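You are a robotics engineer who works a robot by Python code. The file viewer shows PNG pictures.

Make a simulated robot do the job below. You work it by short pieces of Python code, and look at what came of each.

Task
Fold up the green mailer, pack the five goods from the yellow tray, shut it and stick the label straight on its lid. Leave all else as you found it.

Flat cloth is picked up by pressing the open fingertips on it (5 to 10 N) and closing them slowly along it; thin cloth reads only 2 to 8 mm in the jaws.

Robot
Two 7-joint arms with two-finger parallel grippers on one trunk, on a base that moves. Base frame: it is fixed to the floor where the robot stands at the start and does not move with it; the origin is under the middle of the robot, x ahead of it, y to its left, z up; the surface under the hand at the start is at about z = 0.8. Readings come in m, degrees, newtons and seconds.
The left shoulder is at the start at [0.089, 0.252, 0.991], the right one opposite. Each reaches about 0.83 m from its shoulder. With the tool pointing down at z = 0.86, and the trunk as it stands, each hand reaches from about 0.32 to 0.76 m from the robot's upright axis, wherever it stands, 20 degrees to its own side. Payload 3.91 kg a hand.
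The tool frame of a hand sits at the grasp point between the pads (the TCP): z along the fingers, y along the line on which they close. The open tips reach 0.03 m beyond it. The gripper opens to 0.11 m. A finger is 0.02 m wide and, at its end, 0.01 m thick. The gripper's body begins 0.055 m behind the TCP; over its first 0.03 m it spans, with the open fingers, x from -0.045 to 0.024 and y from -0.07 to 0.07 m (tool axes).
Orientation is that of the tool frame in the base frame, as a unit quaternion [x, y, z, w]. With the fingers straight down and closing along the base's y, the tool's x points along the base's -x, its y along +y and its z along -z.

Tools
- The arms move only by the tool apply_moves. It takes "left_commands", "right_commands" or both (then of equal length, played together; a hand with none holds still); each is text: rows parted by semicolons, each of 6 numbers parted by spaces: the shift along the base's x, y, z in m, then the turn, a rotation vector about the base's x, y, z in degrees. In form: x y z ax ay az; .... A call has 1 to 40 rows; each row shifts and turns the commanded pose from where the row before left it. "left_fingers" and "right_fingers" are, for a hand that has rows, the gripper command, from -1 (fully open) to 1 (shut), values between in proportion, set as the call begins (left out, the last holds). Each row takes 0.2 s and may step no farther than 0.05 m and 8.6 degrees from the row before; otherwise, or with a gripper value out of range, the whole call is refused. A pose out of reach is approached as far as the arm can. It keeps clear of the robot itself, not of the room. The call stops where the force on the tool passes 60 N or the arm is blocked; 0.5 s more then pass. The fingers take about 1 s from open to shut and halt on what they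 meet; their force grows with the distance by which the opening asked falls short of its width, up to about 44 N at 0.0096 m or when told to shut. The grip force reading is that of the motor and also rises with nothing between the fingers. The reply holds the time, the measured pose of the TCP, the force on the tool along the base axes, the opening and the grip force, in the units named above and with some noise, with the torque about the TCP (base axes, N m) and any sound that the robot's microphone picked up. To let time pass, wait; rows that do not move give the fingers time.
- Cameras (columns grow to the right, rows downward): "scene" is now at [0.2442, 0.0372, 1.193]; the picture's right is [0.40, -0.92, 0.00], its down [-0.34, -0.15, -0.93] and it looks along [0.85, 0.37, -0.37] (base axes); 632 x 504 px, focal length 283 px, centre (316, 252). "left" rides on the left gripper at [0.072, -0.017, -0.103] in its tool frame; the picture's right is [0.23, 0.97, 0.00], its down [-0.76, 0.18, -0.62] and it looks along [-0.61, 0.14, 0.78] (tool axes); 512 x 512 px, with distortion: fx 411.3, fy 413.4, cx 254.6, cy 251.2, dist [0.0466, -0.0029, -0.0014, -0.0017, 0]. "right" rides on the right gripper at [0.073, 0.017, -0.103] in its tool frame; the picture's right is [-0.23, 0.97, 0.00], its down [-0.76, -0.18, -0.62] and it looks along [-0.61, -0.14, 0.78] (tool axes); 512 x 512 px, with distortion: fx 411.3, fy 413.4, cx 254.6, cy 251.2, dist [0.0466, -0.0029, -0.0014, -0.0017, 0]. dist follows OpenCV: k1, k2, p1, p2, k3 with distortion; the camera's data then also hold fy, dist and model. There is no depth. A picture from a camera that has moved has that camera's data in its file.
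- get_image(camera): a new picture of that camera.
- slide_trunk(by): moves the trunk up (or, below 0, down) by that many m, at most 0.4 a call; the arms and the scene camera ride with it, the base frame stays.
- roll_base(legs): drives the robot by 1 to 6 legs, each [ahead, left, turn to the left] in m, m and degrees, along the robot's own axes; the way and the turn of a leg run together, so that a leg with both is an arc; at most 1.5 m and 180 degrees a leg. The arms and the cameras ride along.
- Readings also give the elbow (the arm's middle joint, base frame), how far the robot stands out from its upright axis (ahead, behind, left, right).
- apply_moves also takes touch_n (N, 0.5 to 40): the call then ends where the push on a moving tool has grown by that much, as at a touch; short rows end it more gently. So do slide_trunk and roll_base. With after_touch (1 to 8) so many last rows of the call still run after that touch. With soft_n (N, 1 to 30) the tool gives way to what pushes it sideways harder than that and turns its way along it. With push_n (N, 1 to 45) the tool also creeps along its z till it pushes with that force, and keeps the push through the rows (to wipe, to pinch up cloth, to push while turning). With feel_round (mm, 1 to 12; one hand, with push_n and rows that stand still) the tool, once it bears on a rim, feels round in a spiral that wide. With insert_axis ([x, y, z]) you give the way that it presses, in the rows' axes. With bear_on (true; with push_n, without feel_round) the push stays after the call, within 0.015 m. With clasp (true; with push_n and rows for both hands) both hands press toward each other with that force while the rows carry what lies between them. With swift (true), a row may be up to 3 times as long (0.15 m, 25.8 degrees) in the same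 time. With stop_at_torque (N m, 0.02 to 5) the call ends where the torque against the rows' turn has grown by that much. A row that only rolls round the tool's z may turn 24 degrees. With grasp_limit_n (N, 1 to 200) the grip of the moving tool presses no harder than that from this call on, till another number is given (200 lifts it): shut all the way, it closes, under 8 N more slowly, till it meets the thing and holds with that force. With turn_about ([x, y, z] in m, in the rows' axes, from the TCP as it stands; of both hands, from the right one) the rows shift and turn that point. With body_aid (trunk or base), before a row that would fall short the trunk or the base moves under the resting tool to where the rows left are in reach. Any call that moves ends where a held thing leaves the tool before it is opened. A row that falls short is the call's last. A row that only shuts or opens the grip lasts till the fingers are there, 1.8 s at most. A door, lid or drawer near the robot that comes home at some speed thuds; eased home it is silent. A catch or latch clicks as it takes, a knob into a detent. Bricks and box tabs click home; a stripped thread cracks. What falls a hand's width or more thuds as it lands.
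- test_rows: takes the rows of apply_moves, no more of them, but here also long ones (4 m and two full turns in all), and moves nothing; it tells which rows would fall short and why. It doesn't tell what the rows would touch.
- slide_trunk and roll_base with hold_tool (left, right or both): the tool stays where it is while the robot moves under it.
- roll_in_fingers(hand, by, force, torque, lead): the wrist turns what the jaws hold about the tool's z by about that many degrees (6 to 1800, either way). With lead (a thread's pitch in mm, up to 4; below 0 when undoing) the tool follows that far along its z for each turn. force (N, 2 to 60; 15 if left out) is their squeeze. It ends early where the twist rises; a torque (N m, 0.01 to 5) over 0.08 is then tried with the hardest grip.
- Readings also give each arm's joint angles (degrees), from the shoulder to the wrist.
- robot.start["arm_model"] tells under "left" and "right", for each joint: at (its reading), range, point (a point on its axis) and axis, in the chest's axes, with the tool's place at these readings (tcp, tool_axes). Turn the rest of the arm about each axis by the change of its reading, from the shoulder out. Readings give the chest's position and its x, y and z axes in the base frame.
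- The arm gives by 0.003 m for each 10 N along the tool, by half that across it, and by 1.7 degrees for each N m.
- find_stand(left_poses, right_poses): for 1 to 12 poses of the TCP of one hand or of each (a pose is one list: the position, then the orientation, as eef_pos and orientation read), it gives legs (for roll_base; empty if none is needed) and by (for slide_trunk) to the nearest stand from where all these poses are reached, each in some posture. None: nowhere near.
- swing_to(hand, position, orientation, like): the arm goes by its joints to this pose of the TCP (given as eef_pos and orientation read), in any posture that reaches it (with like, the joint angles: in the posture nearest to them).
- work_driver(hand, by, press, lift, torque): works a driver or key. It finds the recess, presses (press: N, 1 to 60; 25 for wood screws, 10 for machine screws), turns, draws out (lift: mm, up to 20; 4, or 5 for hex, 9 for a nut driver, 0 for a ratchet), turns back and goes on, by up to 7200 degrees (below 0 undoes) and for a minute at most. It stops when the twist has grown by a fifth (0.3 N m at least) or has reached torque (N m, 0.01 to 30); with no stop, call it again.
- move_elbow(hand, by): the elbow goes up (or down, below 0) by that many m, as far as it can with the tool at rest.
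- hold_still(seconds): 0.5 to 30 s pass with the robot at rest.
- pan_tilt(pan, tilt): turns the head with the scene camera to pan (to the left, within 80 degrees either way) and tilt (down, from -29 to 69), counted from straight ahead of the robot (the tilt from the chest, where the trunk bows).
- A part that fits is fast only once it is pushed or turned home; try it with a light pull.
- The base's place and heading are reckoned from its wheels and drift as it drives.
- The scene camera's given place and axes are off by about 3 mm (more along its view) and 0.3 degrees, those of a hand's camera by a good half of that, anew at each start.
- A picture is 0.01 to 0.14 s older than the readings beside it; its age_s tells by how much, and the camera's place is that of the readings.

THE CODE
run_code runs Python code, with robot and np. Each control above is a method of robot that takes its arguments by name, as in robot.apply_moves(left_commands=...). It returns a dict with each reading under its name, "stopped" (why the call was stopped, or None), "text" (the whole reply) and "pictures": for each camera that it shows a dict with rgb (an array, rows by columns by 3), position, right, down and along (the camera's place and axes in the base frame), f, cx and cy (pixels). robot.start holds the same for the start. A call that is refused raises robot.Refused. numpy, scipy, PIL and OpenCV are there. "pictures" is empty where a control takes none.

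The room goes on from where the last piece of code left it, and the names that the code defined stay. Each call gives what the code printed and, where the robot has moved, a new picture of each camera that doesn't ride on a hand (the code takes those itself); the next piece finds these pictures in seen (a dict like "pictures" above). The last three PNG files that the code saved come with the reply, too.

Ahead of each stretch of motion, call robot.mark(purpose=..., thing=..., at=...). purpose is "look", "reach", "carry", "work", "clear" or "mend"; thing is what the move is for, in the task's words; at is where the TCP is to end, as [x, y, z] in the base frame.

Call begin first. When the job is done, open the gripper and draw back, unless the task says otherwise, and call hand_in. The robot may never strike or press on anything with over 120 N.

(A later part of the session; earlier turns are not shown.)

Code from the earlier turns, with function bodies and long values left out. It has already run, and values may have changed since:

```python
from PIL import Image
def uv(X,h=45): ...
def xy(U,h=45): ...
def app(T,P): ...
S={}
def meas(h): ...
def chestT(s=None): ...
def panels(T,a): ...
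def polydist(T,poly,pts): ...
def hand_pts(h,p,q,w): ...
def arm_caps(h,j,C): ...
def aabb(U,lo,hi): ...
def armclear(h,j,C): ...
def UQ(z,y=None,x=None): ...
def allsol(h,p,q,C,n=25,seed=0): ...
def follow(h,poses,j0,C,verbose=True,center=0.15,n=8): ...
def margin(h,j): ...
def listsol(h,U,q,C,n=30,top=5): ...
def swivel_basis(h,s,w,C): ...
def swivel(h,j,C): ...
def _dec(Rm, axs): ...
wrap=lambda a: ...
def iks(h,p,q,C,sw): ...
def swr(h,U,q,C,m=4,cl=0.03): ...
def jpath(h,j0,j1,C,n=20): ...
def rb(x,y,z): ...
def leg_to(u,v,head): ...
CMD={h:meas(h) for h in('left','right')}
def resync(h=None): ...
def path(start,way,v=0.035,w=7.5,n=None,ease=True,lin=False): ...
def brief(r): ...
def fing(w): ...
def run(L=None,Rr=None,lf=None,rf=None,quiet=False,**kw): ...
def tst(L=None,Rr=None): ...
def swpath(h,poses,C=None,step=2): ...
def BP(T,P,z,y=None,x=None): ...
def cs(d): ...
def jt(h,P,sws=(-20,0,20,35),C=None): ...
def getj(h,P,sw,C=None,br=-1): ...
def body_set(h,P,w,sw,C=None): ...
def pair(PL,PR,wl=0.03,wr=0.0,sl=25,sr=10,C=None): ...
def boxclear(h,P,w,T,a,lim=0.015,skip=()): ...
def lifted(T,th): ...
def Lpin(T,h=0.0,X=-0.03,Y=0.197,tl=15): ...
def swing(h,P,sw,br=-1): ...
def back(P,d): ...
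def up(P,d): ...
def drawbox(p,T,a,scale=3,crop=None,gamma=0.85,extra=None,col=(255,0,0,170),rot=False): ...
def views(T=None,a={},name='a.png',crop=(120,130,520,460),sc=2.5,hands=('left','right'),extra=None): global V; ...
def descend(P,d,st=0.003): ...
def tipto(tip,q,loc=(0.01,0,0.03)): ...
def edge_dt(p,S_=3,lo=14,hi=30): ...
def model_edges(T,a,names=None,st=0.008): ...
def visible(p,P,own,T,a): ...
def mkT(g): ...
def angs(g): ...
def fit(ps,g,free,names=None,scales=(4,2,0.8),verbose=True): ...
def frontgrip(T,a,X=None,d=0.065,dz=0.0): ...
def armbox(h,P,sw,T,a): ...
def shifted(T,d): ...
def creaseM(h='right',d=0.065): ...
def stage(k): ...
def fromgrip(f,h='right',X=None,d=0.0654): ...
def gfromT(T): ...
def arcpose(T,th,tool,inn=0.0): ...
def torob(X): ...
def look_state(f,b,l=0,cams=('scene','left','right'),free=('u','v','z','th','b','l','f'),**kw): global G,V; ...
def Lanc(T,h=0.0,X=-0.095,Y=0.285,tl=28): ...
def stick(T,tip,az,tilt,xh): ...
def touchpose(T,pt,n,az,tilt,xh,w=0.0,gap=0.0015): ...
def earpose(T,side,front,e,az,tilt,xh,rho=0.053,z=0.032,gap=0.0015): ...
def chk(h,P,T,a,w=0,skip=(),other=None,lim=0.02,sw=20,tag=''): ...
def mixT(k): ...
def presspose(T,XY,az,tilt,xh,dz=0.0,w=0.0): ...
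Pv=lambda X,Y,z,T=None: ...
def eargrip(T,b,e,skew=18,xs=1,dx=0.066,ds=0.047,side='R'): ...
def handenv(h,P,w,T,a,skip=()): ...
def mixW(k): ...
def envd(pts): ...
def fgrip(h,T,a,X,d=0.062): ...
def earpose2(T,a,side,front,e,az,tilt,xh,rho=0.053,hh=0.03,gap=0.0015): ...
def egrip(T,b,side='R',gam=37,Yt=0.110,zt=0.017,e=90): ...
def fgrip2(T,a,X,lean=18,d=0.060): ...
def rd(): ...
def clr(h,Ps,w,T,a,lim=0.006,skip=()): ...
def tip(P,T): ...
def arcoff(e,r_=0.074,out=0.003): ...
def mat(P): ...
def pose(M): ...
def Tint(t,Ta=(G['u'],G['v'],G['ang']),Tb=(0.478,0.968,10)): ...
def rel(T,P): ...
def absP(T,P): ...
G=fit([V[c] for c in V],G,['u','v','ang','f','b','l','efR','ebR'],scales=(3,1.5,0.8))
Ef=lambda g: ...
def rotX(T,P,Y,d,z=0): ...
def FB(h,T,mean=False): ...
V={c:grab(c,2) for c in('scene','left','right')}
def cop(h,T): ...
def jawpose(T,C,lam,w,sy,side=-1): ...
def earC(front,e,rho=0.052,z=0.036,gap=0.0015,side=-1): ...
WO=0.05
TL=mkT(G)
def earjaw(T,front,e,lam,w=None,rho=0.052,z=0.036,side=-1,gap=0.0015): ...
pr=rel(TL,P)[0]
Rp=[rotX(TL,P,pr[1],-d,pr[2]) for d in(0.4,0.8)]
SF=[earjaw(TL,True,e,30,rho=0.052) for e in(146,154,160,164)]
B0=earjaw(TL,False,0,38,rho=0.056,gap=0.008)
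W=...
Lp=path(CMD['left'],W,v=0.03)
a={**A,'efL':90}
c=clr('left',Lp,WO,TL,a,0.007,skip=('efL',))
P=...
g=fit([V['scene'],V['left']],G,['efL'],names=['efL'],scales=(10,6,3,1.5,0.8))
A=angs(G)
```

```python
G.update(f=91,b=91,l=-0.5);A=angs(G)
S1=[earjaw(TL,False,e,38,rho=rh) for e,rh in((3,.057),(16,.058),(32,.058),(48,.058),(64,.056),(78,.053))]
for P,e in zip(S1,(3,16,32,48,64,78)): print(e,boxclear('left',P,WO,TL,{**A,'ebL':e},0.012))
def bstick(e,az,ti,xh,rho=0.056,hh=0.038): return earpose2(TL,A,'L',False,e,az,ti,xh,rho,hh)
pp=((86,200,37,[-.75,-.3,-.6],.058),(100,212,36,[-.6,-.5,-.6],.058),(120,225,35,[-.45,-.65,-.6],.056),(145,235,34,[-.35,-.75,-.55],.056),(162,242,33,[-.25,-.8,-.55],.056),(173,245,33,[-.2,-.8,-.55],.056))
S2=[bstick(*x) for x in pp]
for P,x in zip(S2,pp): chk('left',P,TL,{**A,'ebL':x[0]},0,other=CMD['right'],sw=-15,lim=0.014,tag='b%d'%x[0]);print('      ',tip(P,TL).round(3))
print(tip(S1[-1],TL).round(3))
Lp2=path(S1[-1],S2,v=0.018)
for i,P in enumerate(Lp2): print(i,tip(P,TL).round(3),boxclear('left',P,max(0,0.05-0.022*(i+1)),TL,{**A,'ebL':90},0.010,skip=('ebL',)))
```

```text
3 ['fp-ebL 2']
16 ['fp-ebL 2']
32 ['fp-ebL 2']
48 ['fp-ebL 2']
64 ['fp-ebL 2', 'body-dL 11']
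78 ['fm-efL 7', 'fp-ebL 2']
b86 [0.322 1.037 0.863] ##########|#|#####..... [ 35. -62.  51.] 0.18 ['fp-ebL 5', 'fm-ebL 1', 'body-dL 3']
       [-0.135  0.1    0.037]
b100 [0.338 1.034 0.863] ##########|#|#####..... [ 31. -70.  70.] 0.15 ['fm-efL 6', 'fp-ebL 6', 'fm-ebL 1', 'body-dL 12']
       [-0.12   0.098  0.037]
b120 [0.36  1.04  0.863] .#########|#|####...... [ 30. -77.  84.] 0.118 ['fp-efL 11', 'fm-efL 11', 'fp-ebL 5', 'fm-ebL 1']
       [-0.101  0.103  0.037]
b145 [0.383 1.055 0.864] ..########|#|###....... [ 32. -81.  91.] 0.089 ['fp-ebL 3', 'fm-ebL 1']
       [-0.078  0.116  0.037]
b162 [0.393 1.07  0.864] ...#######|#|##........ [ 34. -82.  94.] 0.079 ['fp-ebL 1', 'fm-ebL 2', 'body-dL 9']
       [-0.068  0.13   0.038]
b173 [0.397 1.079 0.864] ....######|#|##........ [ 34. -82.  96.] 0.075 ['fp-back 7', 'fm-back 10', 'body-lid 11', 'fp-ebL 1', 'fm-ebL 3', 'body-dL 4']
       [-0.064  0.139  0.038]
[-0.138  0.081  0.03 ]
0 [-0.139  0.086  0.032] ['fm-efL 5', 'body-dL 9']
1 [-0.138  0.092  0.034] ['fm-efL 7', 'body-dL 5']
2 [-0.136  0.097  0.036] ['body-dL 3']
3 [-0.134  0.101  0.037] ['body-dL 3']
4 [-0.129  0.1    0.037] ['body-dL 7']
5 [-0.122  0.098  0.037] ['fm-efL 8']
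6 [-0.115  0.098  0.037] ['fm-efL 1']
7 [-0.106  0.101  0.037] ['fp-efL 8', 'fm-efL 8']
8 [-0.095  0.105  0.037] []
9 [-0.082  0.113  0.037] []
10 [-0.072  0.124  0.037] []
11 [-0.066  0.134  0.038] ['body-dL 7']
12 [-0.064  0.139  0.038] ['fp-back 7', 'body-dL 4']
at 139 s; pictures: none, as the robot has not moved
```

```python
pp=((86,214,39,[-.65,-.45,-.6],.056,.044),(100,224,39,[-.5,-.62,-.6],.054,.047),(120,232,38,[-.38,-.72,-.6],.054,.047),(145,242,39,[-.25,-.8,-.55],.056,.044),(162,250,40,[-.15,-.8,-.55],.056,.042),(173,254,41,[-.1,-.8,-.55],.056,.042))
S2=[bstick(*x) for x in pp]
Lp2=path(S1[-1],S2,v=0.018)
for i,P in enumerate(Lp2): print(i,tip(P,TL).round(3),boxclear('left',P,max(0,0.05-0.022*(i+1)),TL,{**A,'ebL':90},0.012,skip=('ebL',)),pair(P,CMD['right'],0,0,-15,19)[0])
print(tst(S1+Lp2))
```

```text
0 [-0.139  0.084  0.031] ['fm-efL 5', 'body-dL 12'] 0.187
1 [-0.139  0.088  0.034] ['fm-efL 4', 'body-dL 11'] 0.186
2 [-0.139  0.092  0.037] ['fm-efL 11', 'body-dL 11'] 0.185
3 [-0.138  0.096  0.04 ] [] 0.183
4 [-0.136  0.1    0.042] [] 0.175
5 [-0.134  0.103  0.043] [] 0.166
6 [-0.129  0.103  0.045] [] 0.156
7 [-0.121  0.102  0.046] ['fm-efL 6'] 0.143
8 [-0.108  0.103  0.046] ['fp-efL 12', 'fm-efL 11'] 0.126
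9 [-0.095  0.107  0.046] [] 0.109
10 [-0.081  0.114  0.044] [] 0.094
11 [-0.071  0.125  0.042] [] 0.081
12 [-0.065  0.135  0.042] ['cam-front 10'] 0.073
13 [-0.064  0.141  0.042] ['cam-front 5', 'fp-back 7', 'fm-back 9'] 0.07
every row is in reach
at 139 s; pictures: scene
```

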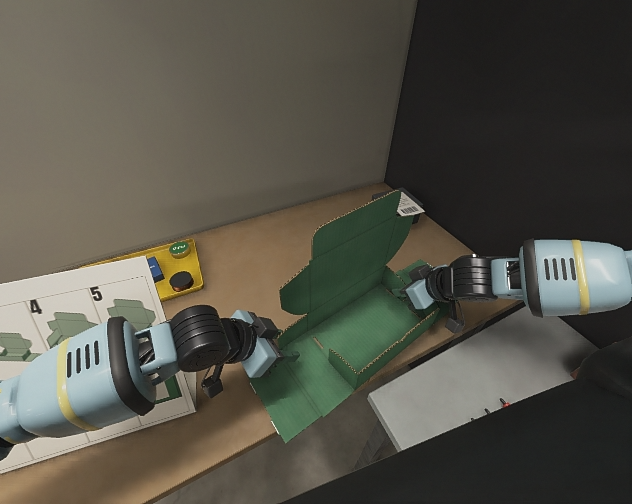

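```python
def leanfront(P,C,d): return rotX(TL,P,C[1],d,C[2])
S1=[leanfront(earjaw(TL,False,e,38,rho=rh,z=0.038),earC(False,e,rh,0.038),d) for e,rh,d in((3,.057,0),(16,.058,1),(32,.057,3),(48,.055,6),(64,.052,9),(78,.049,12))]
for P,e in zip(S1,(3,16,32,48,64,78)): print(e,tip(P,TL).round(3),boxclear('left',P,WO,TL,{**A,'ebL':e},0.012))
pp=((86,214,39,[-.65,-.45,-.6],.054,.042),(100,224,39,[-.5,-.62,-.6],.053,.047),(120,232,38,[-.38,-.72,-.6],.054,.047),(145,242,38,[-.25,-.8,-.55],.056,.045),(162,249,39,[-.15,-.8,-.55],.056,.045),(173,253,39,[-.1,-.8,-.55],.056,.045))
S2=[bstick(*x) for x in pp]
Lp2=path(S1[-1],S2,v=0.018,ease=False)
ok=True
for i,P in enumerate(Lp2):
    c=boxclear('left',P,max(0,0.05-0.022*(i+1)),TL,{**A,'ebL':90},0.012,skip=('ebL',));print(i,tip(P,TL).round(3),c)
    ok&=all(int(x.split()[-1])>=5 or 'efL' in x for x in c)
assert ok
robot.mark(purpose='work',thing='back left ear of the green mailer',at=[float(x) for x in Lp2[-1][0]])
r=run(S1)
cop('right',TL)
assert r['stopped'] is None and np.linalg.norm(S['left_contact_force'])<6
r=run(Lp2,lf=1)
cop('right',TL);print(FB('left',TL))
G['ebL']=173;A=angs(G)
views(TL,A,'a.png')
```

```text
3 [-0.183  0.132  0.032] ['fp-ebL 2']
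16 [-0.182  0.119  0.031] ['fp-ebL 2']
32 [-0.175  0.104  0.031] ['fp-ebL 2']
48 [-0.164  0.094  0.029] ['fp-ebL 2']
64 [-0.15   0.088  0.028] ['fp-ebL 2']
78 [-0.138  0.087  0.027] ['fm-efL 5', 'fp-ebL 2']
0 [-0.139  0.091  0.03 ] ['fm-efL 4']
1 [-0.139  0.094  0.033] ['fm-efL 9']
2 [-0.138  0.098  0.035] []
3 [-0.137  0.101  0.038] []
4 [-0.135  0.104  0.041] []
5 [-0.131  0.105  0.044] []
6 [-0.123  0.103  0.046] ['fm-efL 9']
7 [-0.111  0.103  0.046] ['fp-efL 11', 'fm-efL 10']
8 [-0.097  0.106  0.046] []
9 [-0.082  0.113  0.044] []
10 [-0.071  0.125  0.044] []
11 [-0.064  0.14   0.045] ['cam-front 11', 'fp-back 7', 'fm-back 9']
t=140.6 stopped=None
 l [0.3168 1.0249 0.8523] dcmd [-2.2  0.3  0.8] 0.3deg F(uv) [-1.6  0.7 -0.5] T(uv) [0.04 0.02 0.08] w 0.0497 ff 0.5 | j [ 78.  16. -90. 108.  32. -60.  23.] sw -21 card 0.084
 r [0.5841 1.0787 0.8402] dcmd [-0.   1.6  9.7] 1.1deg F(uv) [ 2.1 -0.5 21.2] T(uv) [-1.   -0.1   0.16] w 0.0022 ff 43.8 | j [  99.   70. -113.  110.   39.  -28.   51.] sw 19 wall 0.080
 EXTRA: left joints allow a turn about the tool's z of: [190.0, -170.0] chest z 1.197
F [ 1.9 -0.8 21.2] M [-1.01  0.06  0.16] p [0.1143 0.094  0.0386] CoP X 0.108 Y 0.048
t=143.4 stopped=None
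 l [0.3971 1.0771 0.8662] dcmd [-1.4 -0.8 -3.4] 0.3deg F(uv) [-0.4 -0.8 -0.2] T(uv) [-0.01  0.01  0.01] w 0.0001 ff 30.1 | j [ 68. -16. -76.  75.   4. -93.  86.] sw -45 wood 0.115
 r [0.587  1.0786 0.8408] dcmd [ 2.9  1.5 10.3] 0.9deg F(uv) [ 4.4  1.3 20.9] T(uv) [-0.69 -0.18 -0.16] w 0.0022 ff 44.6 | j [  98.   70. -112.  110.   37.  -29.   53.] sw 19 wall 0.079
 EXTRA: left joints allow a turn about the tool's z of: [160.0, 0.0] chest z 1.197
F [ 4.5  0.6 20.9] M [-0.71 -0.07 -0.16] p [0.1172 0.0935 0.0392] CoP X 0.112 Y 0.059
(array([-0.5, -0.7, -0.2]), array([-0.01,  0.02,  0.01]))
at 143 s; pictures: scene, a.png
```

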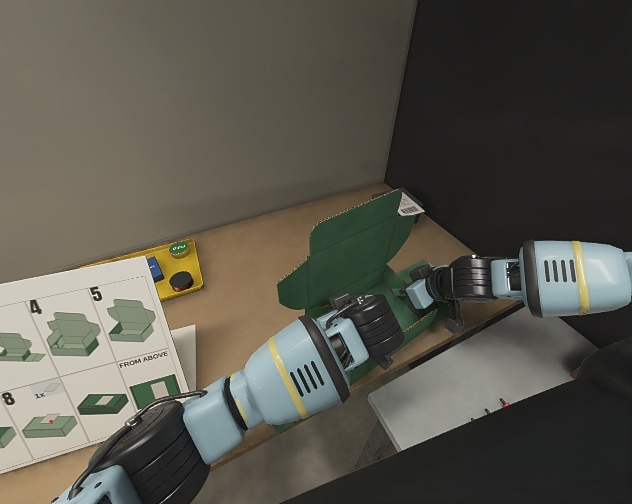

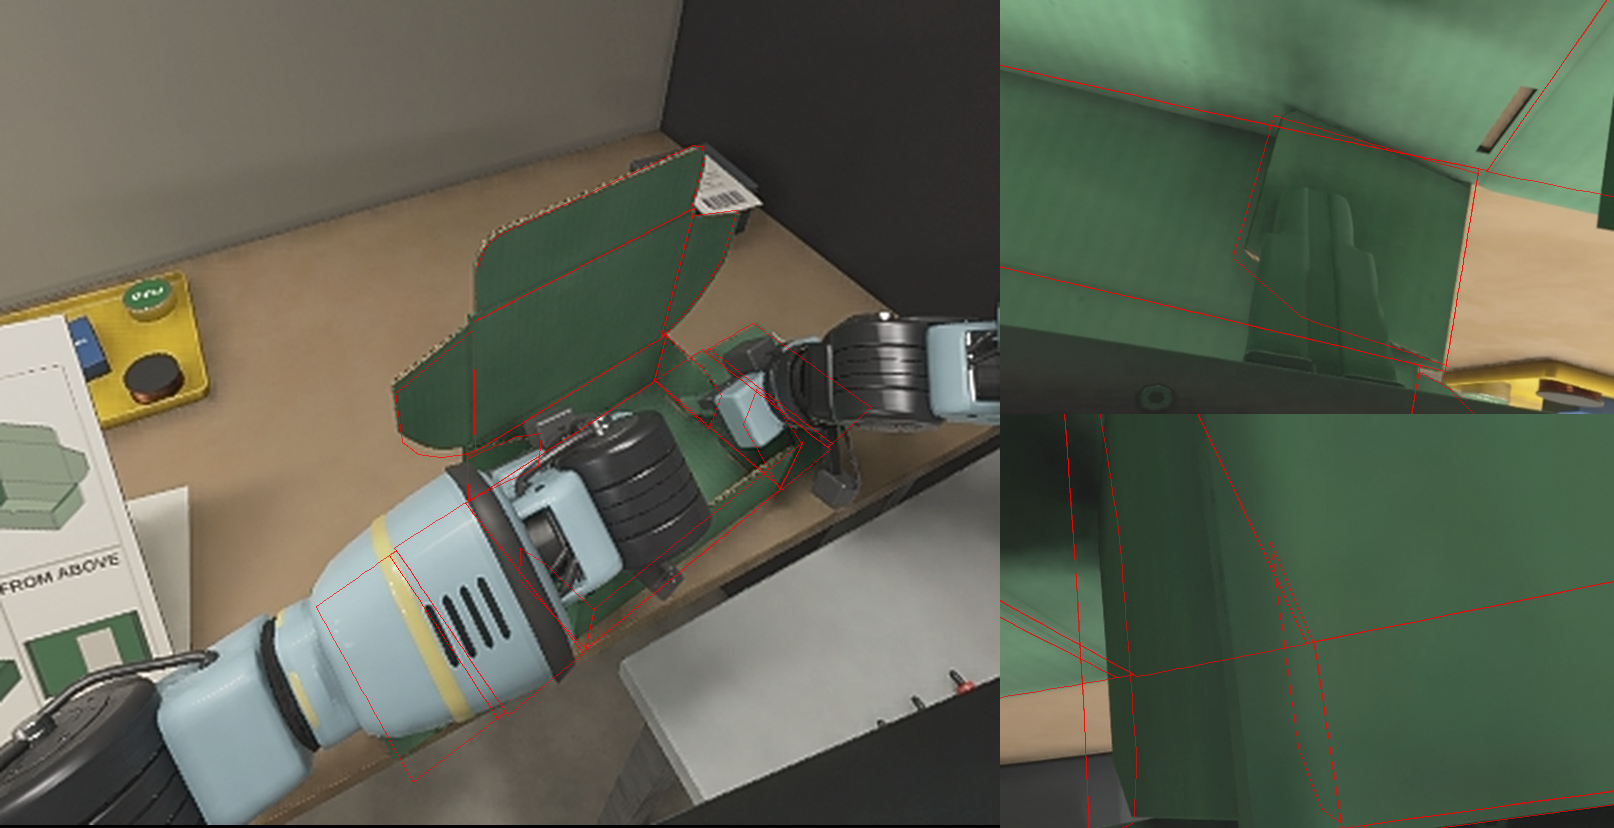

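```python
g=fit([V['scene'],V['left']],G,['u','v','ang','ro','b','l','ebL'],scales=(8,4,2,0.8))
T=mkT(g)
s=drawbox(V['scene'],T,angs(g),3.2,(230,160,490,460));l=drawbox(V['left'],T,angs(g),1.5,(0,0,512,400))
o=Image.new('RGB',(832+768,1000));o.paste(s,(0,0));o.paste(l,(832,0));o.paste(drawbox(V['right'],T,angs(g),1.0,(0,0,512,400)),(832,600));o.save('b.png')
j=np.array(S['left_joint angles']);c,rr=arm_caps('left',j,chestT())
print({n:round((polydist(Tp,poly,c)-rr).min(),3) for n,(Tp,poly) in panels(T,angs(g)).items()})
print(boxclear('left',meas('left'),0,T,angs(g),0.02))
```

```text
{'u': 0.4781, 'v': 0.9721, 'ang': 6.7, 'ro': 0.3, 'b': 95.6, 'l': -5.3, 'ebL': 177.8} med 3.2 inl 0.33 445
{'base': np.float64(0.149), 'front': np.float64(0.083), 'back': np.float64(0.145), 'lid': np.float64(0.098), 'tuck': np.float64(0.099), 'efL': np.float64(0.084), 'ebL': np.float64(0.146), 'dL': np.float64(0.082), 'wL': np.float64(0.13), 'sL': np.float64(0.129), 'iL': np.float64(0.127), 'efR': np.float64(0.206), 'ebR': np.float64(0.231), 'dR': np.float64(0.205), 'wR': np.float64(0.252), 'sR': np.float64(0.308), 'iR': np.float64(0.314)}
['cam-front 14', 'fp-back 12', 'fm-back 14', 'fp-ebL 10', 'fm-ebL 11']
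at 143 s; pictures: b.png
```

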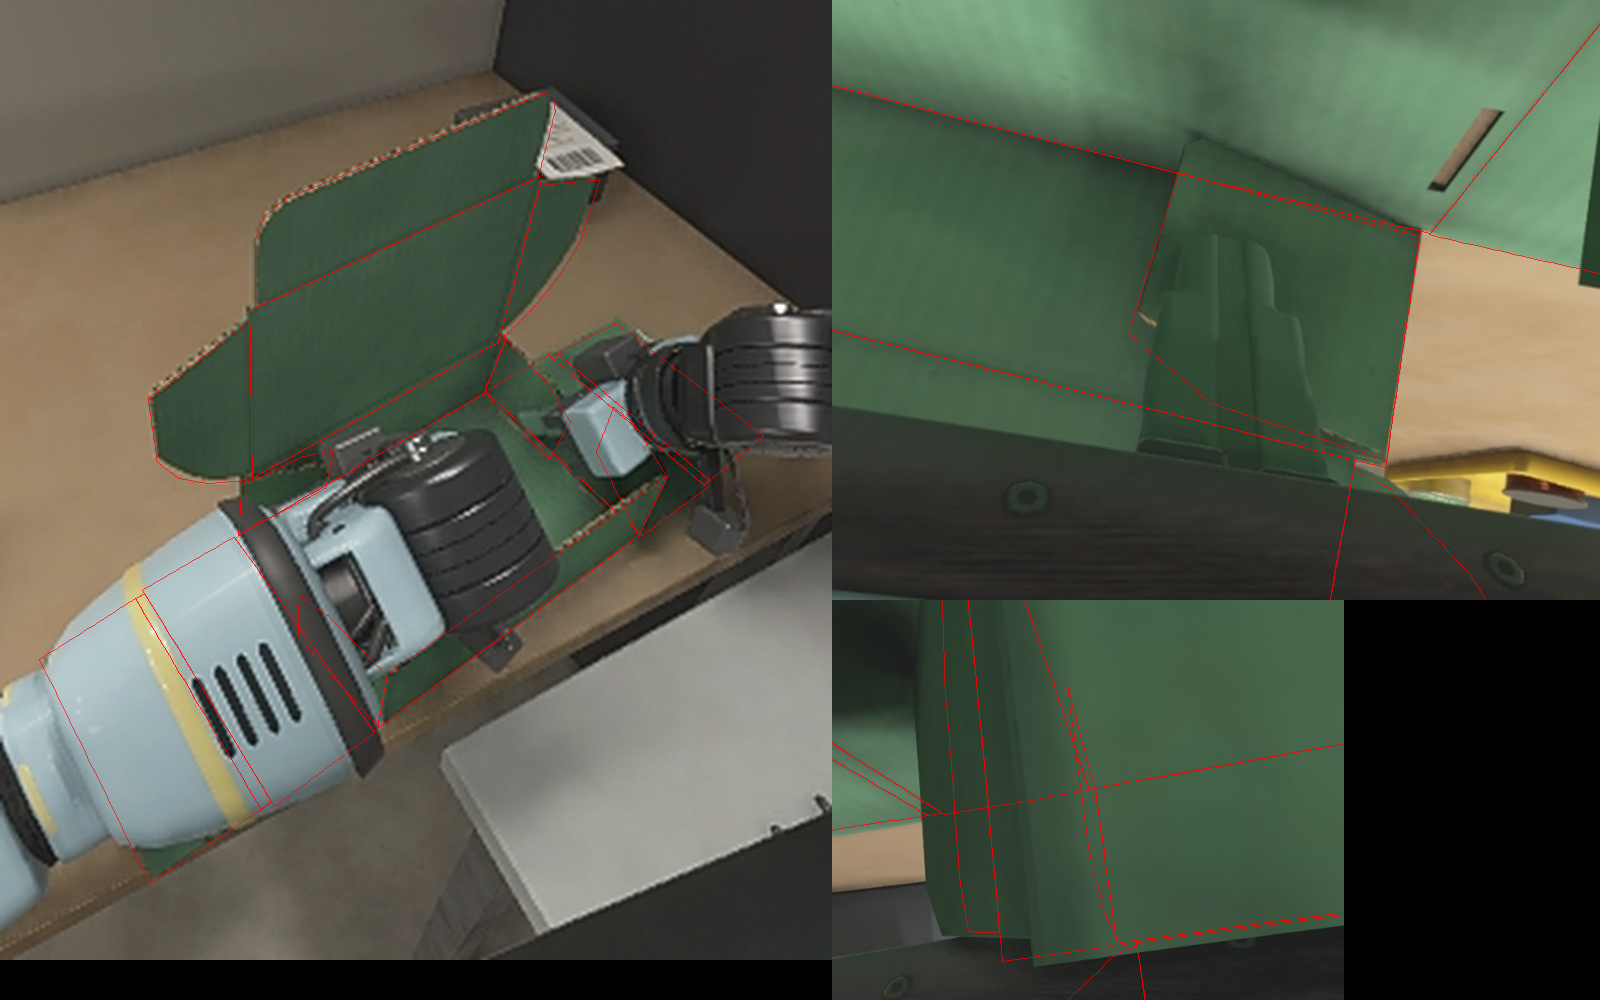

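```python
g.update(b=91,l=-0.5,ebL=165,ro=0)
g=fit([V['scene'],V['left']],g,['u','v','ang','b','l','ebL','f'],scales=(3,1.5,0.8))
T=mkT(g)
p=V['left']
# slot corners seen by the left camera
slot=[app(T,[[-.1135,.105,.0015],[-.1135,.137,.0015],[-.117,.137,.0015],[-.117,.105,.0015]])]
s=drawbox(V['scene'],T,angs(g),3.2,(230,160,490,460));l=drawbox(V['left'],T,angs(g),1.5,(0,0,512,400),extra=slot)
o=Image.new('RGB',(832+768,1000));o.paste(s,(0,0));o.paste(l,(832,0));o.paste(drawbox(V['right'],T,angs(g),1.0,(0,0,512,400)),(832,600));o.save('b.png')
print(rel(T,meas('right'))[0],tip(meas('left'),T))
```

```text
{'u': 0.4771, 'v': 0.9716, 'ang': 6.4, 'b': 92.3, 'l': -0.7, 'ebL': 165.0, 'f': 91.2} med 2.82 inl 0.38 432
[0.1212 0.094  0.0392] [-0.0629  0.132   0.0413]
at 143 s; pictures: b.png
```

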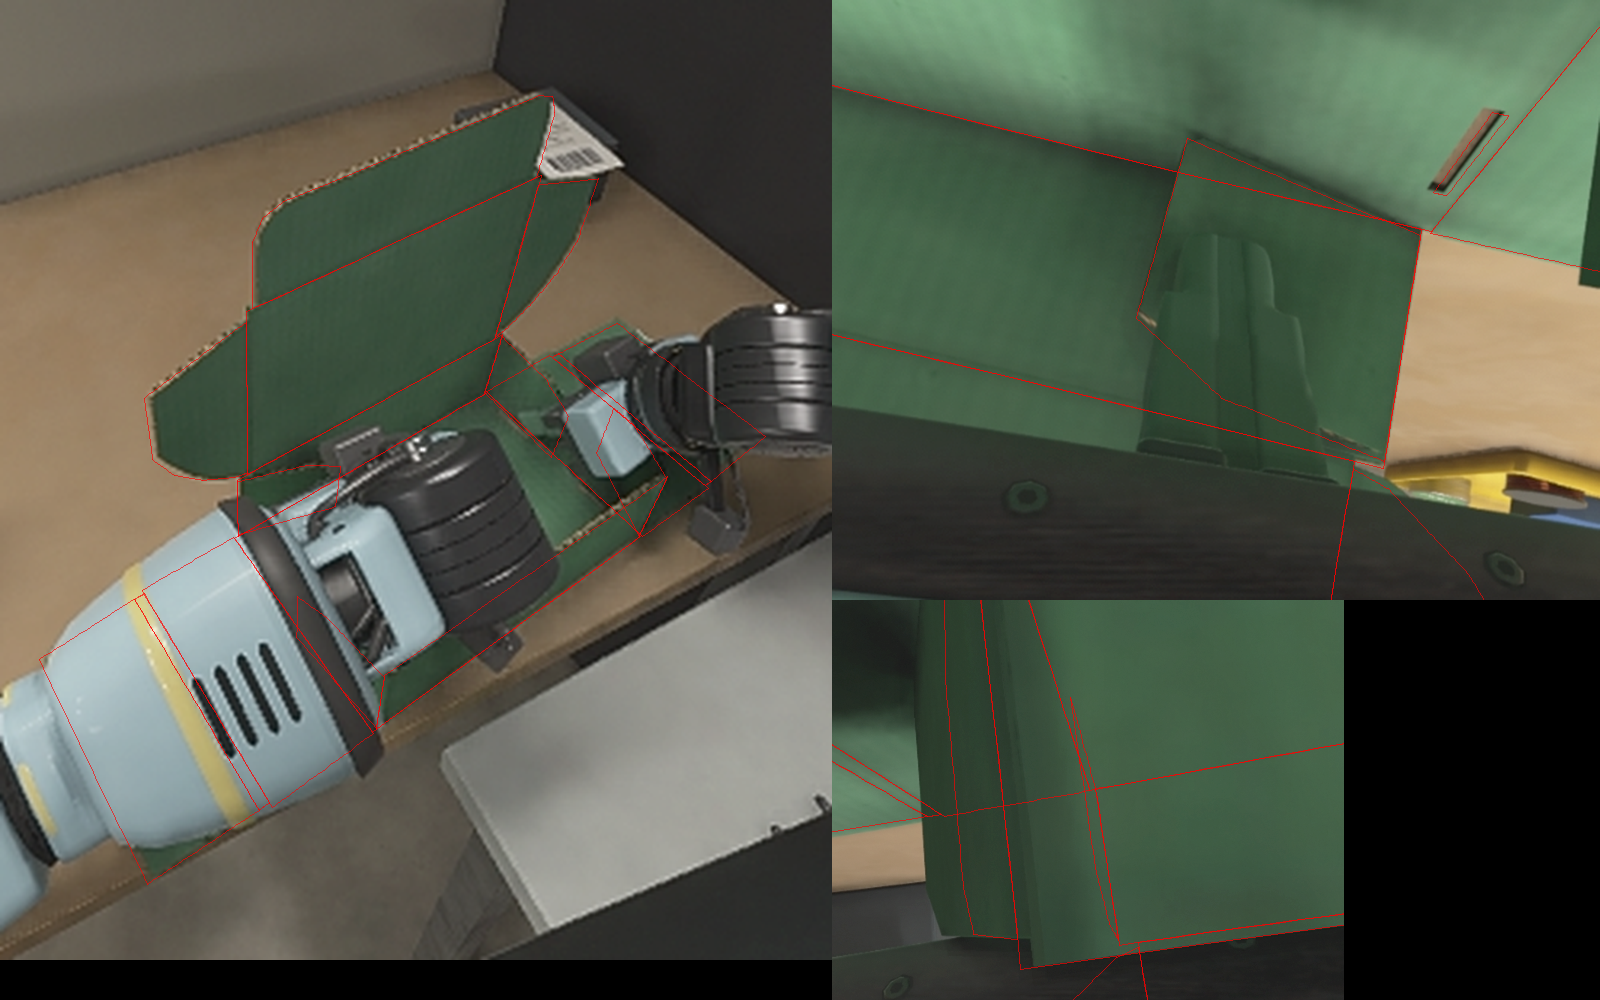

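```python
G.update({k:g[k] for k in('u','v','ang')},ro=0,b=91.5,l=-0.5,ebL=165);TL=mkT(G);A=angs(G)
DR=xy([0.002,-0.021,0]);T2=shifted(TL,DR);a2={**A,'ebL':86}
chk('right',(CMD['right'][0]+DR,CMD['right'][1]),T2,A,0.002,sw=19,lim=0.0);print(armbox('right',(CMD['right'][0]+DR,CMD['right'][1]),19,T2,A))
for az in(180,192,204):
  for ti in(48,56):
    for xh in([0,-1,0],[-.3,-1,-.3],[.3,-1,.3]):
        P=stick(T2,[-.272,.012,-.019],az,ti,xh);hp=hand_pts('left',*P,0)
        d={k:round(float(envd(v)['wood'].min()),3) for k,v in hp.items()};j=getj('left',P,-20)
        print(az,ti,xh,d['fp'],d['fm'],d['body'],swr('left',uv(P[0]),P[1],chestT()),None if j is None else j.round(0))
```

```text
[0.586 1.056 0.83 ] kkkkkk###b|#|###XXXX... [ 32. -28.  54.] None []
('front', np.float64(0.052), ('bons', np.float64(0.07)))
180 48 [0, -1, 0] 0.008 0.007 -0.007 ##########|#|#.#....... [ 59.  43. -90. 126.  25. -38. 108.]
180 48 [-0.3, -1, -0.3] 0.005 0.008 -0.001 ##########|#|###....... [ 59.  43. -90. 126.  25. -38.  85.]
180 48 [0.3, -1, 0.3] 0.009 0.004 0.003 ##########|#|.##....... [ 59.  43. -90. 126.  25. -38. 131.]
180 56 [0, -1, 0] 0.008 0.007 -0.015 ##########|#|##........ [ 53.  45. -87. 124.  22. -26. 106.]
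180 56 [-0.3, -1, -0.3] 0.005 0.008 -0.01 ##########|#|##........ [ 53.  45. -87. 124.  22. -26.  83.]
180 56 [0.3, -1, 0.3] 0.009 0.005 -0.002 ##########|.|##........ [ 53.  45. -87. 124.  22. -26. 128.]
192 48 [0, -1, 0] 0.008 0.007 -0.001 ##########|#|#......... [ 62.  41. -98. 129.   3. -46. 128.]
192 48 [-0.3, -1, -0.3] 0.006 0.009 0.008 ##########|#|##........ [ 62.  41. -98. 129.   3. -46. 105.]
192 48 [0.3, -1, 0.3] 0.009 0.005 0.016 ##########|.|.#........ [ 62.  41. -98. 129.   3. -46. 151.]
192 56 [0, -1, 0] 0.008 0.008 -0.0 ##########|#|##........ [ 57.  43. -97. 127. -10. -36. 135.]
192 56 [-0.3, -1, -0.3] 0.006 0.009 -0.002 ##########|#|##........ [ 57.  43. -97. 127. -10. -36. 112.]
192 56 [0.3, -1, 0.3] 0.009 0.005 0.011 #########.|#|##........ [ 57.  43. -97. 127. -10. -36. 158.]
204 48 [0, -1, 0] 0.009 0.008 0.014 ##########|#|.......... [  67.   36. -108.  130.   -9.  -60.  141.]
204 48 [-0.3, -1, -0.3] 0.006 0.009 0.019 ##########|#|##........ [  67.   36. -108.  130.   -9.  -60.  117.]
204 48 [0.3, -1, 0.3] 0.01 0.005 0.03 #########.|.|##........ [  67.   36. -108.  130.   -9.  -60.  165.]
204 56 [0, -1, 0] 0.009 0.008 0.016 ##########|#|#......... [  64.   38. -110.  128.  -24.  -54.  151.]
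204 56 [-0.3, -1, -0.3] 0.006 0.009 0.009 ##########|#|#......... [  64.   38. -110.  128.  -24.  -54.  126.]
204 56 [0.3, -1, 0.3] 0.01 0.006 0.026 ##########|#|#......... [  59.   39. -104.  128.  -23.  -52.  169.]
at 143 s; pictures: none, as the robot has not moved
```

```python
XS=[-.2,-1,-.2]
Pp=bstick(174,253,39,[-.1,-.8,-.55],.056,.047)
W=[bstick(140,242,38,[-.25,-.8,-.55],.056,.047),bstick(95,226,39,[-.45,-.65,-.55],.054,.050),stick(TL,[-.17,.085,.055],212,42,[-.4,-.8,-.45]),stick(TL,[-.262,.025,.035],200,48,XS),stick(TL,[-.298,.008,-.002],198,50,XS),stick(TL,[-.284,.010,-.026],198,50,XS),stick(TL,[-.267,.012,-.025],198,50,XS)]
Lb=path(CMD['left'],[Pp],n=2)+path(Pp,W,v=0.03)
n=len(Lb);ts=np.clip((np.arange(n)-2)/6,0,1);ts=ts*ts*(3-2*ts)
Lp=[(P[0]+DR*t,P[1]) for P,t in zip(Lb,ts)];Rp=[(CMD['right'][0]+DR*t,CMD['right'][1]) for t in ts]
for i,(P,t) in enumerate(zip(Lp,ts)): print(i,tip(Lb[i],TL).round(3),boxclear('left',P,0,shifted(TL,DR*t),a2,0.010,skip=('ebL',)))
print(tst(Lp,Rp))
```

```text
0 [-0.062  0.137  0.046] []
1 [-0.063  0.141  0.047] ['fp-back 6', 'fm-back 8']
2 [-0.069  0.13   0.046] []
3 [-0.081  0.113  0.046] []
4 [-0.095  0.105  0.046] []
5 [-0.112  0.104  0.047] []
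6 [-0.132  0.101  0.049] []
7 [-0.152  0.094  0.053] []
8 [-0.173  0.083  0.055] []
9 [-0.194  0.07   0.054] []
10 [-0.216  0.055  0.05 ] []
11 [-0.237  0.04   0.044] []
12 [-0.258  0.028  0.037] []
13 [-0.278  0.017  0.025] []
14 [-0.296  0.009  0.006] []
15 [-0.292  0.009 -0.019] ['body-wood 9']
16 [-0.277  0.011 -0.026] ['fp-wood 8', 'body-wood 2']
17 [-0.267  0.012 -0.025] ['fm-iL 4', 'fp-wood 6', 'fm-wood 8', 'body-wood 3']
every row is in reach
at 143 s; pictures: scene
```

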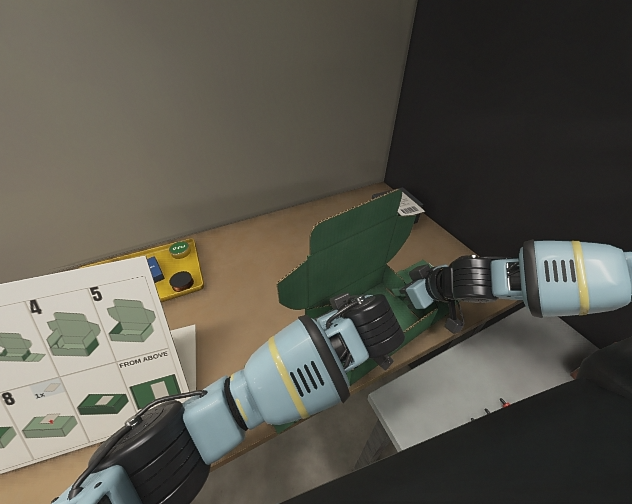

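```python
XS=[-.15,-1,-.15]
W=[bstick(140,242,38,[-.25,-.8,-.55],.056,.047),bstick(95,226,39,[-.45,-.65,-.55],.054,.050),stick(TL,[-.17,.085,.055],216,42,[-.35,-.85,-.45]),stick(TL,[-.262,.028,.035],208,47,XS),stick(TL,[-.296,.008,-.006],207,49,XS)]
Lb=path(CMD['left'],[Pp],n=2)+path(Pp,W,v=0.032)
n=len(Lb);ts=np.clip((np.arange(n)-2)/6,0,1);ts=ts*ts*(3-2*ts)
Lp=[(P[0]+DR*t,P[1]) for P,t in zip(Lb,ts)];Rp=[(CMD['right'][0]+DR*t,CMD['right'][1]) for t in ts]
c=[(i,boxclear('left',P,0,shifted(TL,DR*t),a2,0.009,skip=('ebL',))) for i,(P,t) in enumerate(zip(Lp,ts))];c=[x for x in c if x[1]];print(n,c)
assert all(i<2 for i,_ in c)
for sw in(-20,-45): print(armbox('left',Lp[-1],sw,T2,a2))
robot.mark(purpose='reach',thing='left side wall of the green mailer',at=[float(x) for x in Lp[-1][0]])
r=run(Lp,Rp)
cop('right',T2)
G.update(u=G['u']+.002,v=G['v']-.021,ebL=87)
views(mkT(G),angs(G),'a.png')
G=fit([V['scene'],V['left']],G,['u','v','ang','b','l','ebL','efL','f'],scales=(4,2,0.8))
TL=mkT(G);A=angs(G);views(TL,A,'a.png')
```

```text
16 [(1, ['fp-back 6', 'fm-back 8'])]
('iL', np.float64(0.178), ('wood', np.float64(0.103)))
('iL', np.float64(0.178), ('wood', np.float64(0.102)))
t=147.1 stopped=None
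 l [0.1639 0.9126 0.8146] dcmd [-1.3 -0.4 -0.7] 0.2deg F(uv) [-0.   0.7  0.4] T(uv) [0.03 0.   0.01] w 0.0001 ff 29.9 | j [ 32.  40. -74. 136.  -7. -58.  98.] sw -50 wood 0.108
 r [0.5858 1.0587 0.8397] dcmd [-0.4  2.6  9.2] 0.5deg F(uv) [ 1.3  5.6 17.5] T(uv) [-0.64 -0.03  0.12] w 0.0022 ff 43.7 | j [  97.   73. -112.  113.   35.  -29.   53.] sw 19 bons 0.075
 EXTRA: left joints allow a turn about the tool's z of: [340.0, -120.0] | right joints allow a turn about the tool's z of: [130.0, -250.0] chest z 1.196
F [ 2.   5.4 17.5] M [-0.64  0.04  0.12] p [0.1181 0.0954 0.0381] CoP X 0.111 Y 0.047
{'u': 0.478, 'v': 0.9538, 'ang': 6.5, 'b': 92.7, 'l': -0.9, 'ebL': 91.0, 'efL': 82.7, 'f': 90.9} med 1.63 inl 0.43 923
at 147 s; pictures: scene, a.png
```

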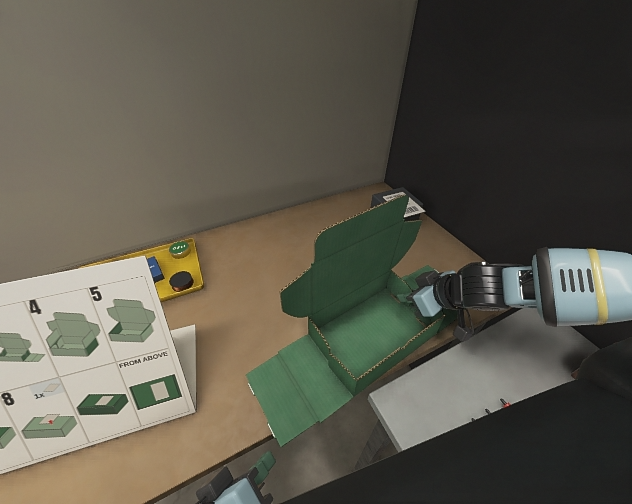

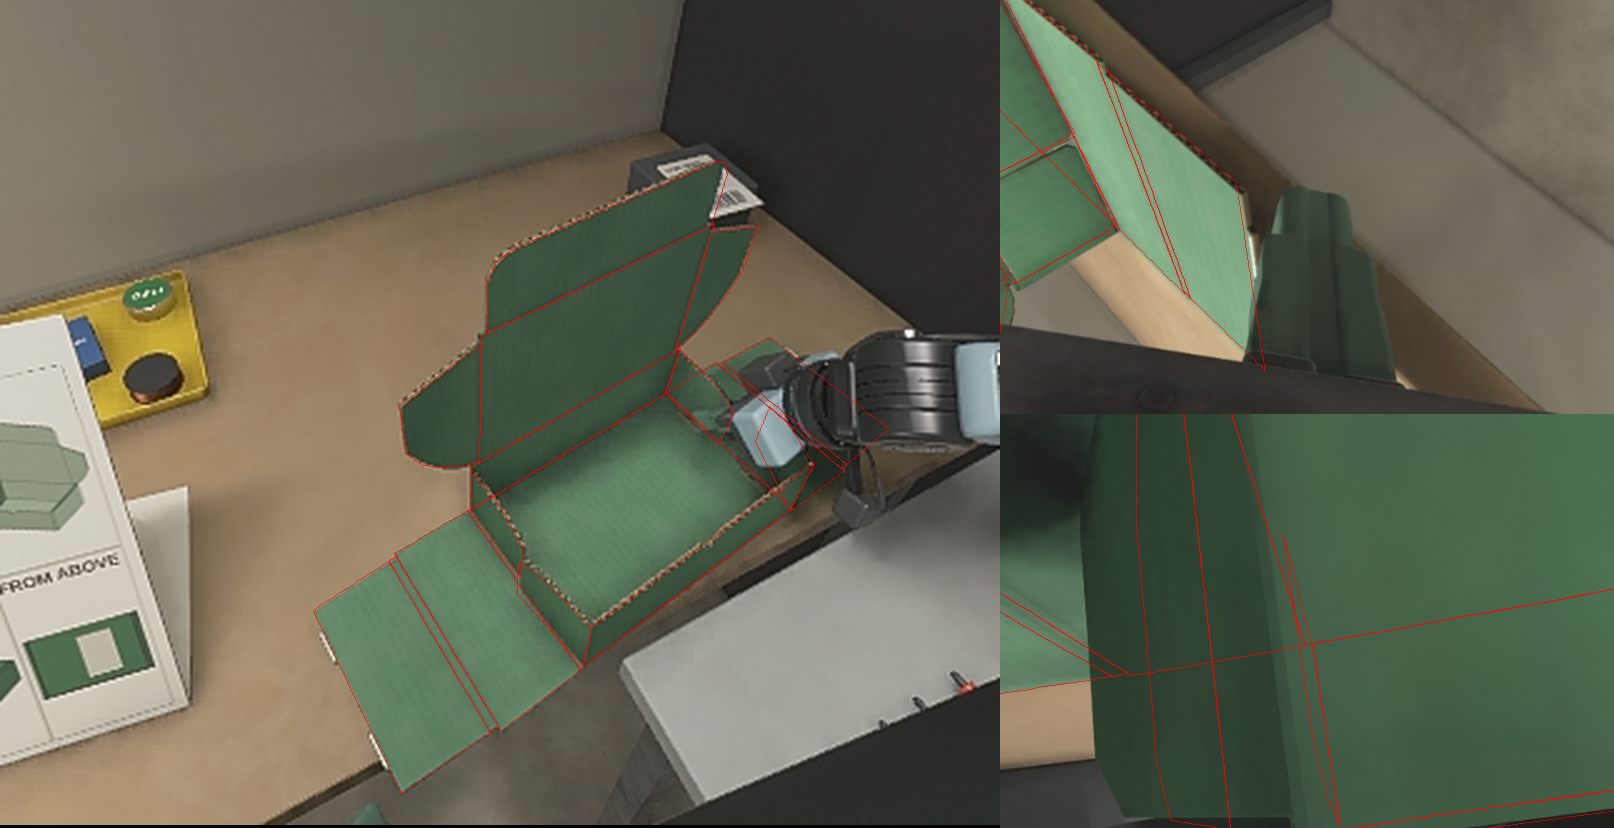

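```python
def wtip(psi,rad,Y,side=-1): return [side*(.121+rad*cs(psi)[0]),Y,rad*cs(psi)[1]]
SC=[stick(TL,[-.285,.006,-.024],207,49,XS),stick(TL,[-.267,.009,-.025],207,49,XS)]
arc=((5,.146,.012,207,49),(20,.142,.016,206,48),(35,.135,.022,204,45),(50,.128,.028,200,40),(65,.123,.034,195,33),(80,.120,.040,190,24),(100,.119,.045,180,12))
AR=[stick(TL,wtip(*x[:3]),x[3],x[4],XS if x[0]<50 else [-.15*(100-x[0])/50,-1,-.15*(100-x[0])/50]) for x in arc]
L1=path(CMD['left'],SC,v=0.014,ease=False);L2=path(SC[-1],AR,v=0.02)
for P in L1+L2[:4]: print(tip(P,TL).round(3),boxclear('left',P,0,TL,A,0.012))
print(len(L1),len(L2),tst(L1+L2))
for P in (AR[2],AR[4],AR[6],BP(TL,[-.105,.045,.055],[0,0,-1],x=[0,-1,0])):
    print(swr('left',uv(P[0]),P[1],chestT()),[getj('left',P,s).round(0) for s in(-50,0)],armbox('left',P,-50,TL,{**A,'wL':90}))
```

```text
[-0.29   0.005 -0.02 ] []
[-0.281  0.007 -0.024] ['fp-wood 11']
[-0.267  0.009 -0.025] ['fm-iL 3', 'fp-wood 7', 'fm-wood 9', 'body-wood 11']
[-0.267  0.01  -0.015] ['fp-iL 6', 'fm-iL 0', 'fp-wood 6', 'fm-wood 8']
[-0.267  0.011  0.003] ['fp-iL 0', 'fm-iL 1', 'fp-wood 6', 'fm-wood 11']
[-0.265  0.013  0.022] ['fp-iL 11']
[-0.259  0.015  0.039] []
3 16 every row is in reach
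##########|#|##..#..... [array([ 47.,  24., -71., 138.,  11., -81.,  94.]), array([  96.,   22., -114.,  138.,   13.,  -70.,  143.])] ('iL', np.float64(0.215), ('wood', np.float64(0.054)))
##########|#|#######... [array([ 60.,   9., -65., 125.,  32., -96.,  95.]), array([ 103.,   14., -101.,  125.,   48.,  -66.,  130.])] ('dL', np.float64(0.156), ('wood', np.float64(0.068)))
.....#####|#|#####..... [array([  72.,  -12.,  -63.,   93.,   45., -108.,   98.]), array([106.,  -5., -95.,  93.,  80., -75., 114.])] ('tuck', np.float64(0.066), ('card', np.float64(0.105)))
....######|#|##........ [array([  68.,  -16.,  -69.,   77.,   40., -106.,   92.]), array([  99.,  -13., -102.,   77.,   80.,  -78.,  108.])] ('iL', np.float64(0.039), ('wood', np.float64(0.114)))
at 147 s; pictures: scene
```

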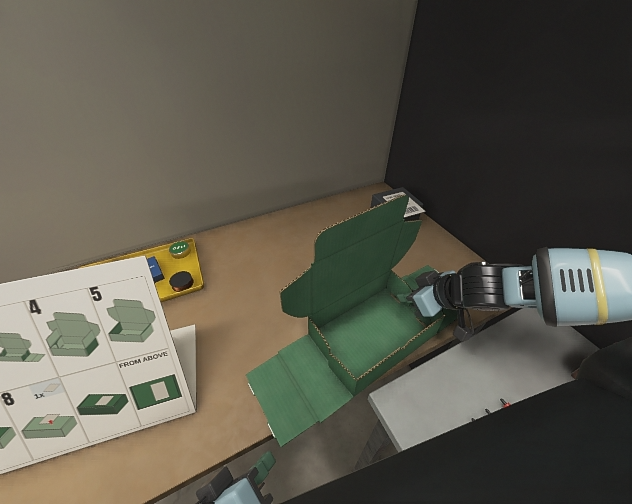

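```python
L2=path(SC[-1],AR[:3],v=0.018,ease=False)
Yb=TL[:3,1];Xb=TL[:3,0]
Rp=[(CMD['right'][0]+Yb*0.0018,CMD['right'][1])]
robot.mark(purpose='work',thing='left side wall of the green mailer',at=[float(x) for x in AR[-1][0]])
r=run(L1+L2,Rp)
cop('right',TL);print(FB('left',TL))
G.update(wL=34,s1L=8,s2L=8)
views(TL,angs(G),'a.png')
g=fit([V['scene'],V['left']],G,['wL','s1L','s2L','ang','ro'],scales=(8,4,2,0.8))
views(mkT(g),angs(g),'a.png')
```

```text
t=149.6 stopped=None
 l [0.2271 0.9395 0.901 ] dcmd [-0.1  0.9  0.8] 0.3deg F(uv) [-2.   0.3 -0.2] T(uv) [0.03 0.04 0.04] w 0.0001 ff 29.7 | j [ 46.  24. -70. 138.  11. -82.  93.] sw -51 wood 0.055
 r [0.5858 1.0588 0.8397] dcmd [-0.1  0.9  9.2] 0.5deg F(uv) [ 2.3  0.6 18.4] T(uv) [-0.36 -0.12 -0.11] w 0.0022 ff 44.1 | j [  97.   73. -112.  113.   35.  -29.   54.] sw 19 bons 0.075
 EXTRA: left joints allow a turn about the tool's z of: [270.0, -100.0] | right joints allow a turn about the tool's z of: [130.0, -250.0] chest z 1.196
F [ 2.3  0.3 18.4] M [-0.37 -0.08 -0.11] p [0.119  0.0921 0.0381] CoP X 0.119 Y 0.071
(array([-1.9,  0.5, -0.2]), array([0.03, 0.04, 0.04]))
{'wL': 32.4, 's1L': 9.2, 's2L': 11.5, 'ang': 6.3, 'ro': -0.2} med 1.9 inl 0.39 947
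at 150 s; pictures: scene, a.png
```

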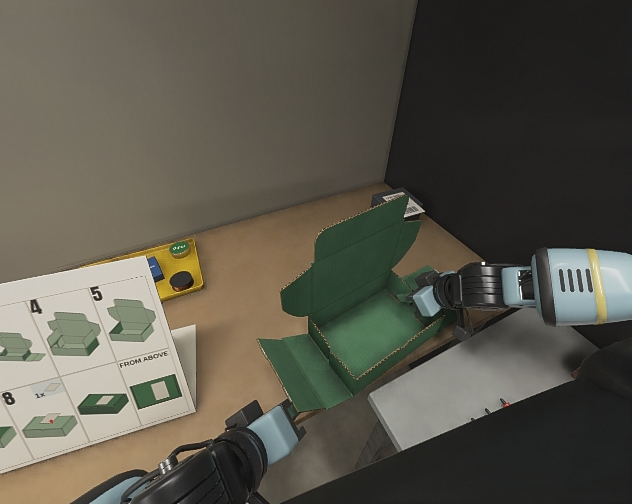

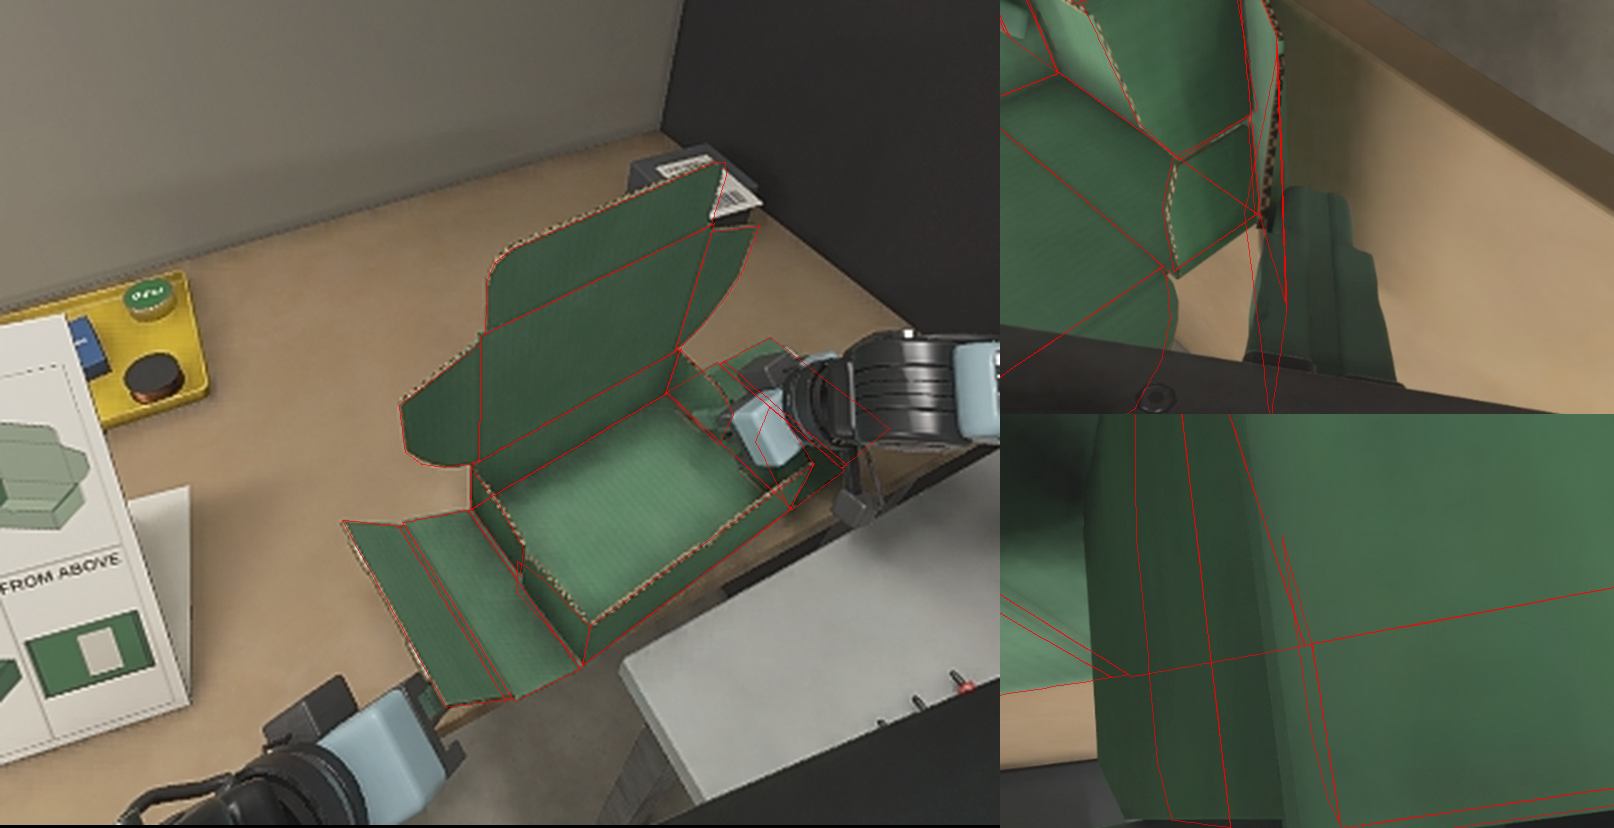

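```python
L2=path(CMD['left'],AR[3:],v=0.02)
r=run(L2)
cop('right',TL);print(FB('left',TL))
G.update(wL=89,s1L=21,s2L=21,efL=90)
views(TL,angs(G),'a.png')
g=fit([V['scene'],V['left']],G,['wL','s1L','s2L','u','v','ang','ro'],scales=(8,4,2,0.8))
views(mkT(g),angs(g),'a.png')
```

```text
t=152.1 stopped=None
 l [0.3671 0.9872 0.9502] dcmd [0.  0.8 2.1] 0.5deg F(uv) [-3.9 -0.4 -1. ] T(uv) [-0.01  0.13 -0.01] w 0.0001 ff 30.0 | j [  78.  -10.  -68.   92.   52. -104.  102.] sw -42 card 0.102
 r [0.5863 1.0594 0.8398] dcmd [0.4 1.5 9.3] 0.6deg F(uv) [ 4.  -0.8 20.3] T(uv) [-0.65  0.13  0.06] w 0.0022 ff 44.0 | j [  97.   73. -112.  113.   35.  -28.   53.] sw 19 bons 0.075
 EXTRA: left joints allow a turn about the tool's z of: [280.0, -80.0] chest z 1.196
F [ 3.9 -1.2 20.3] M [-0.63  0.2   0.06] p [0.1196 0.0927 0.0382] CoP X 0.102 Y 0.064
(array([-3.9,  0.1, -1. ]), array([ 0.  ,  0.13, -0.01]))
{'wL': 88.8, 's1L': -3.5, 's2L': 43.7, 'u': 0.474, 'v': 0.9546, 'ang': 6.6, 'ro': 2.8} med 2.12 inl 0.39 431
at 152 s; pictures: scene, a.png
```

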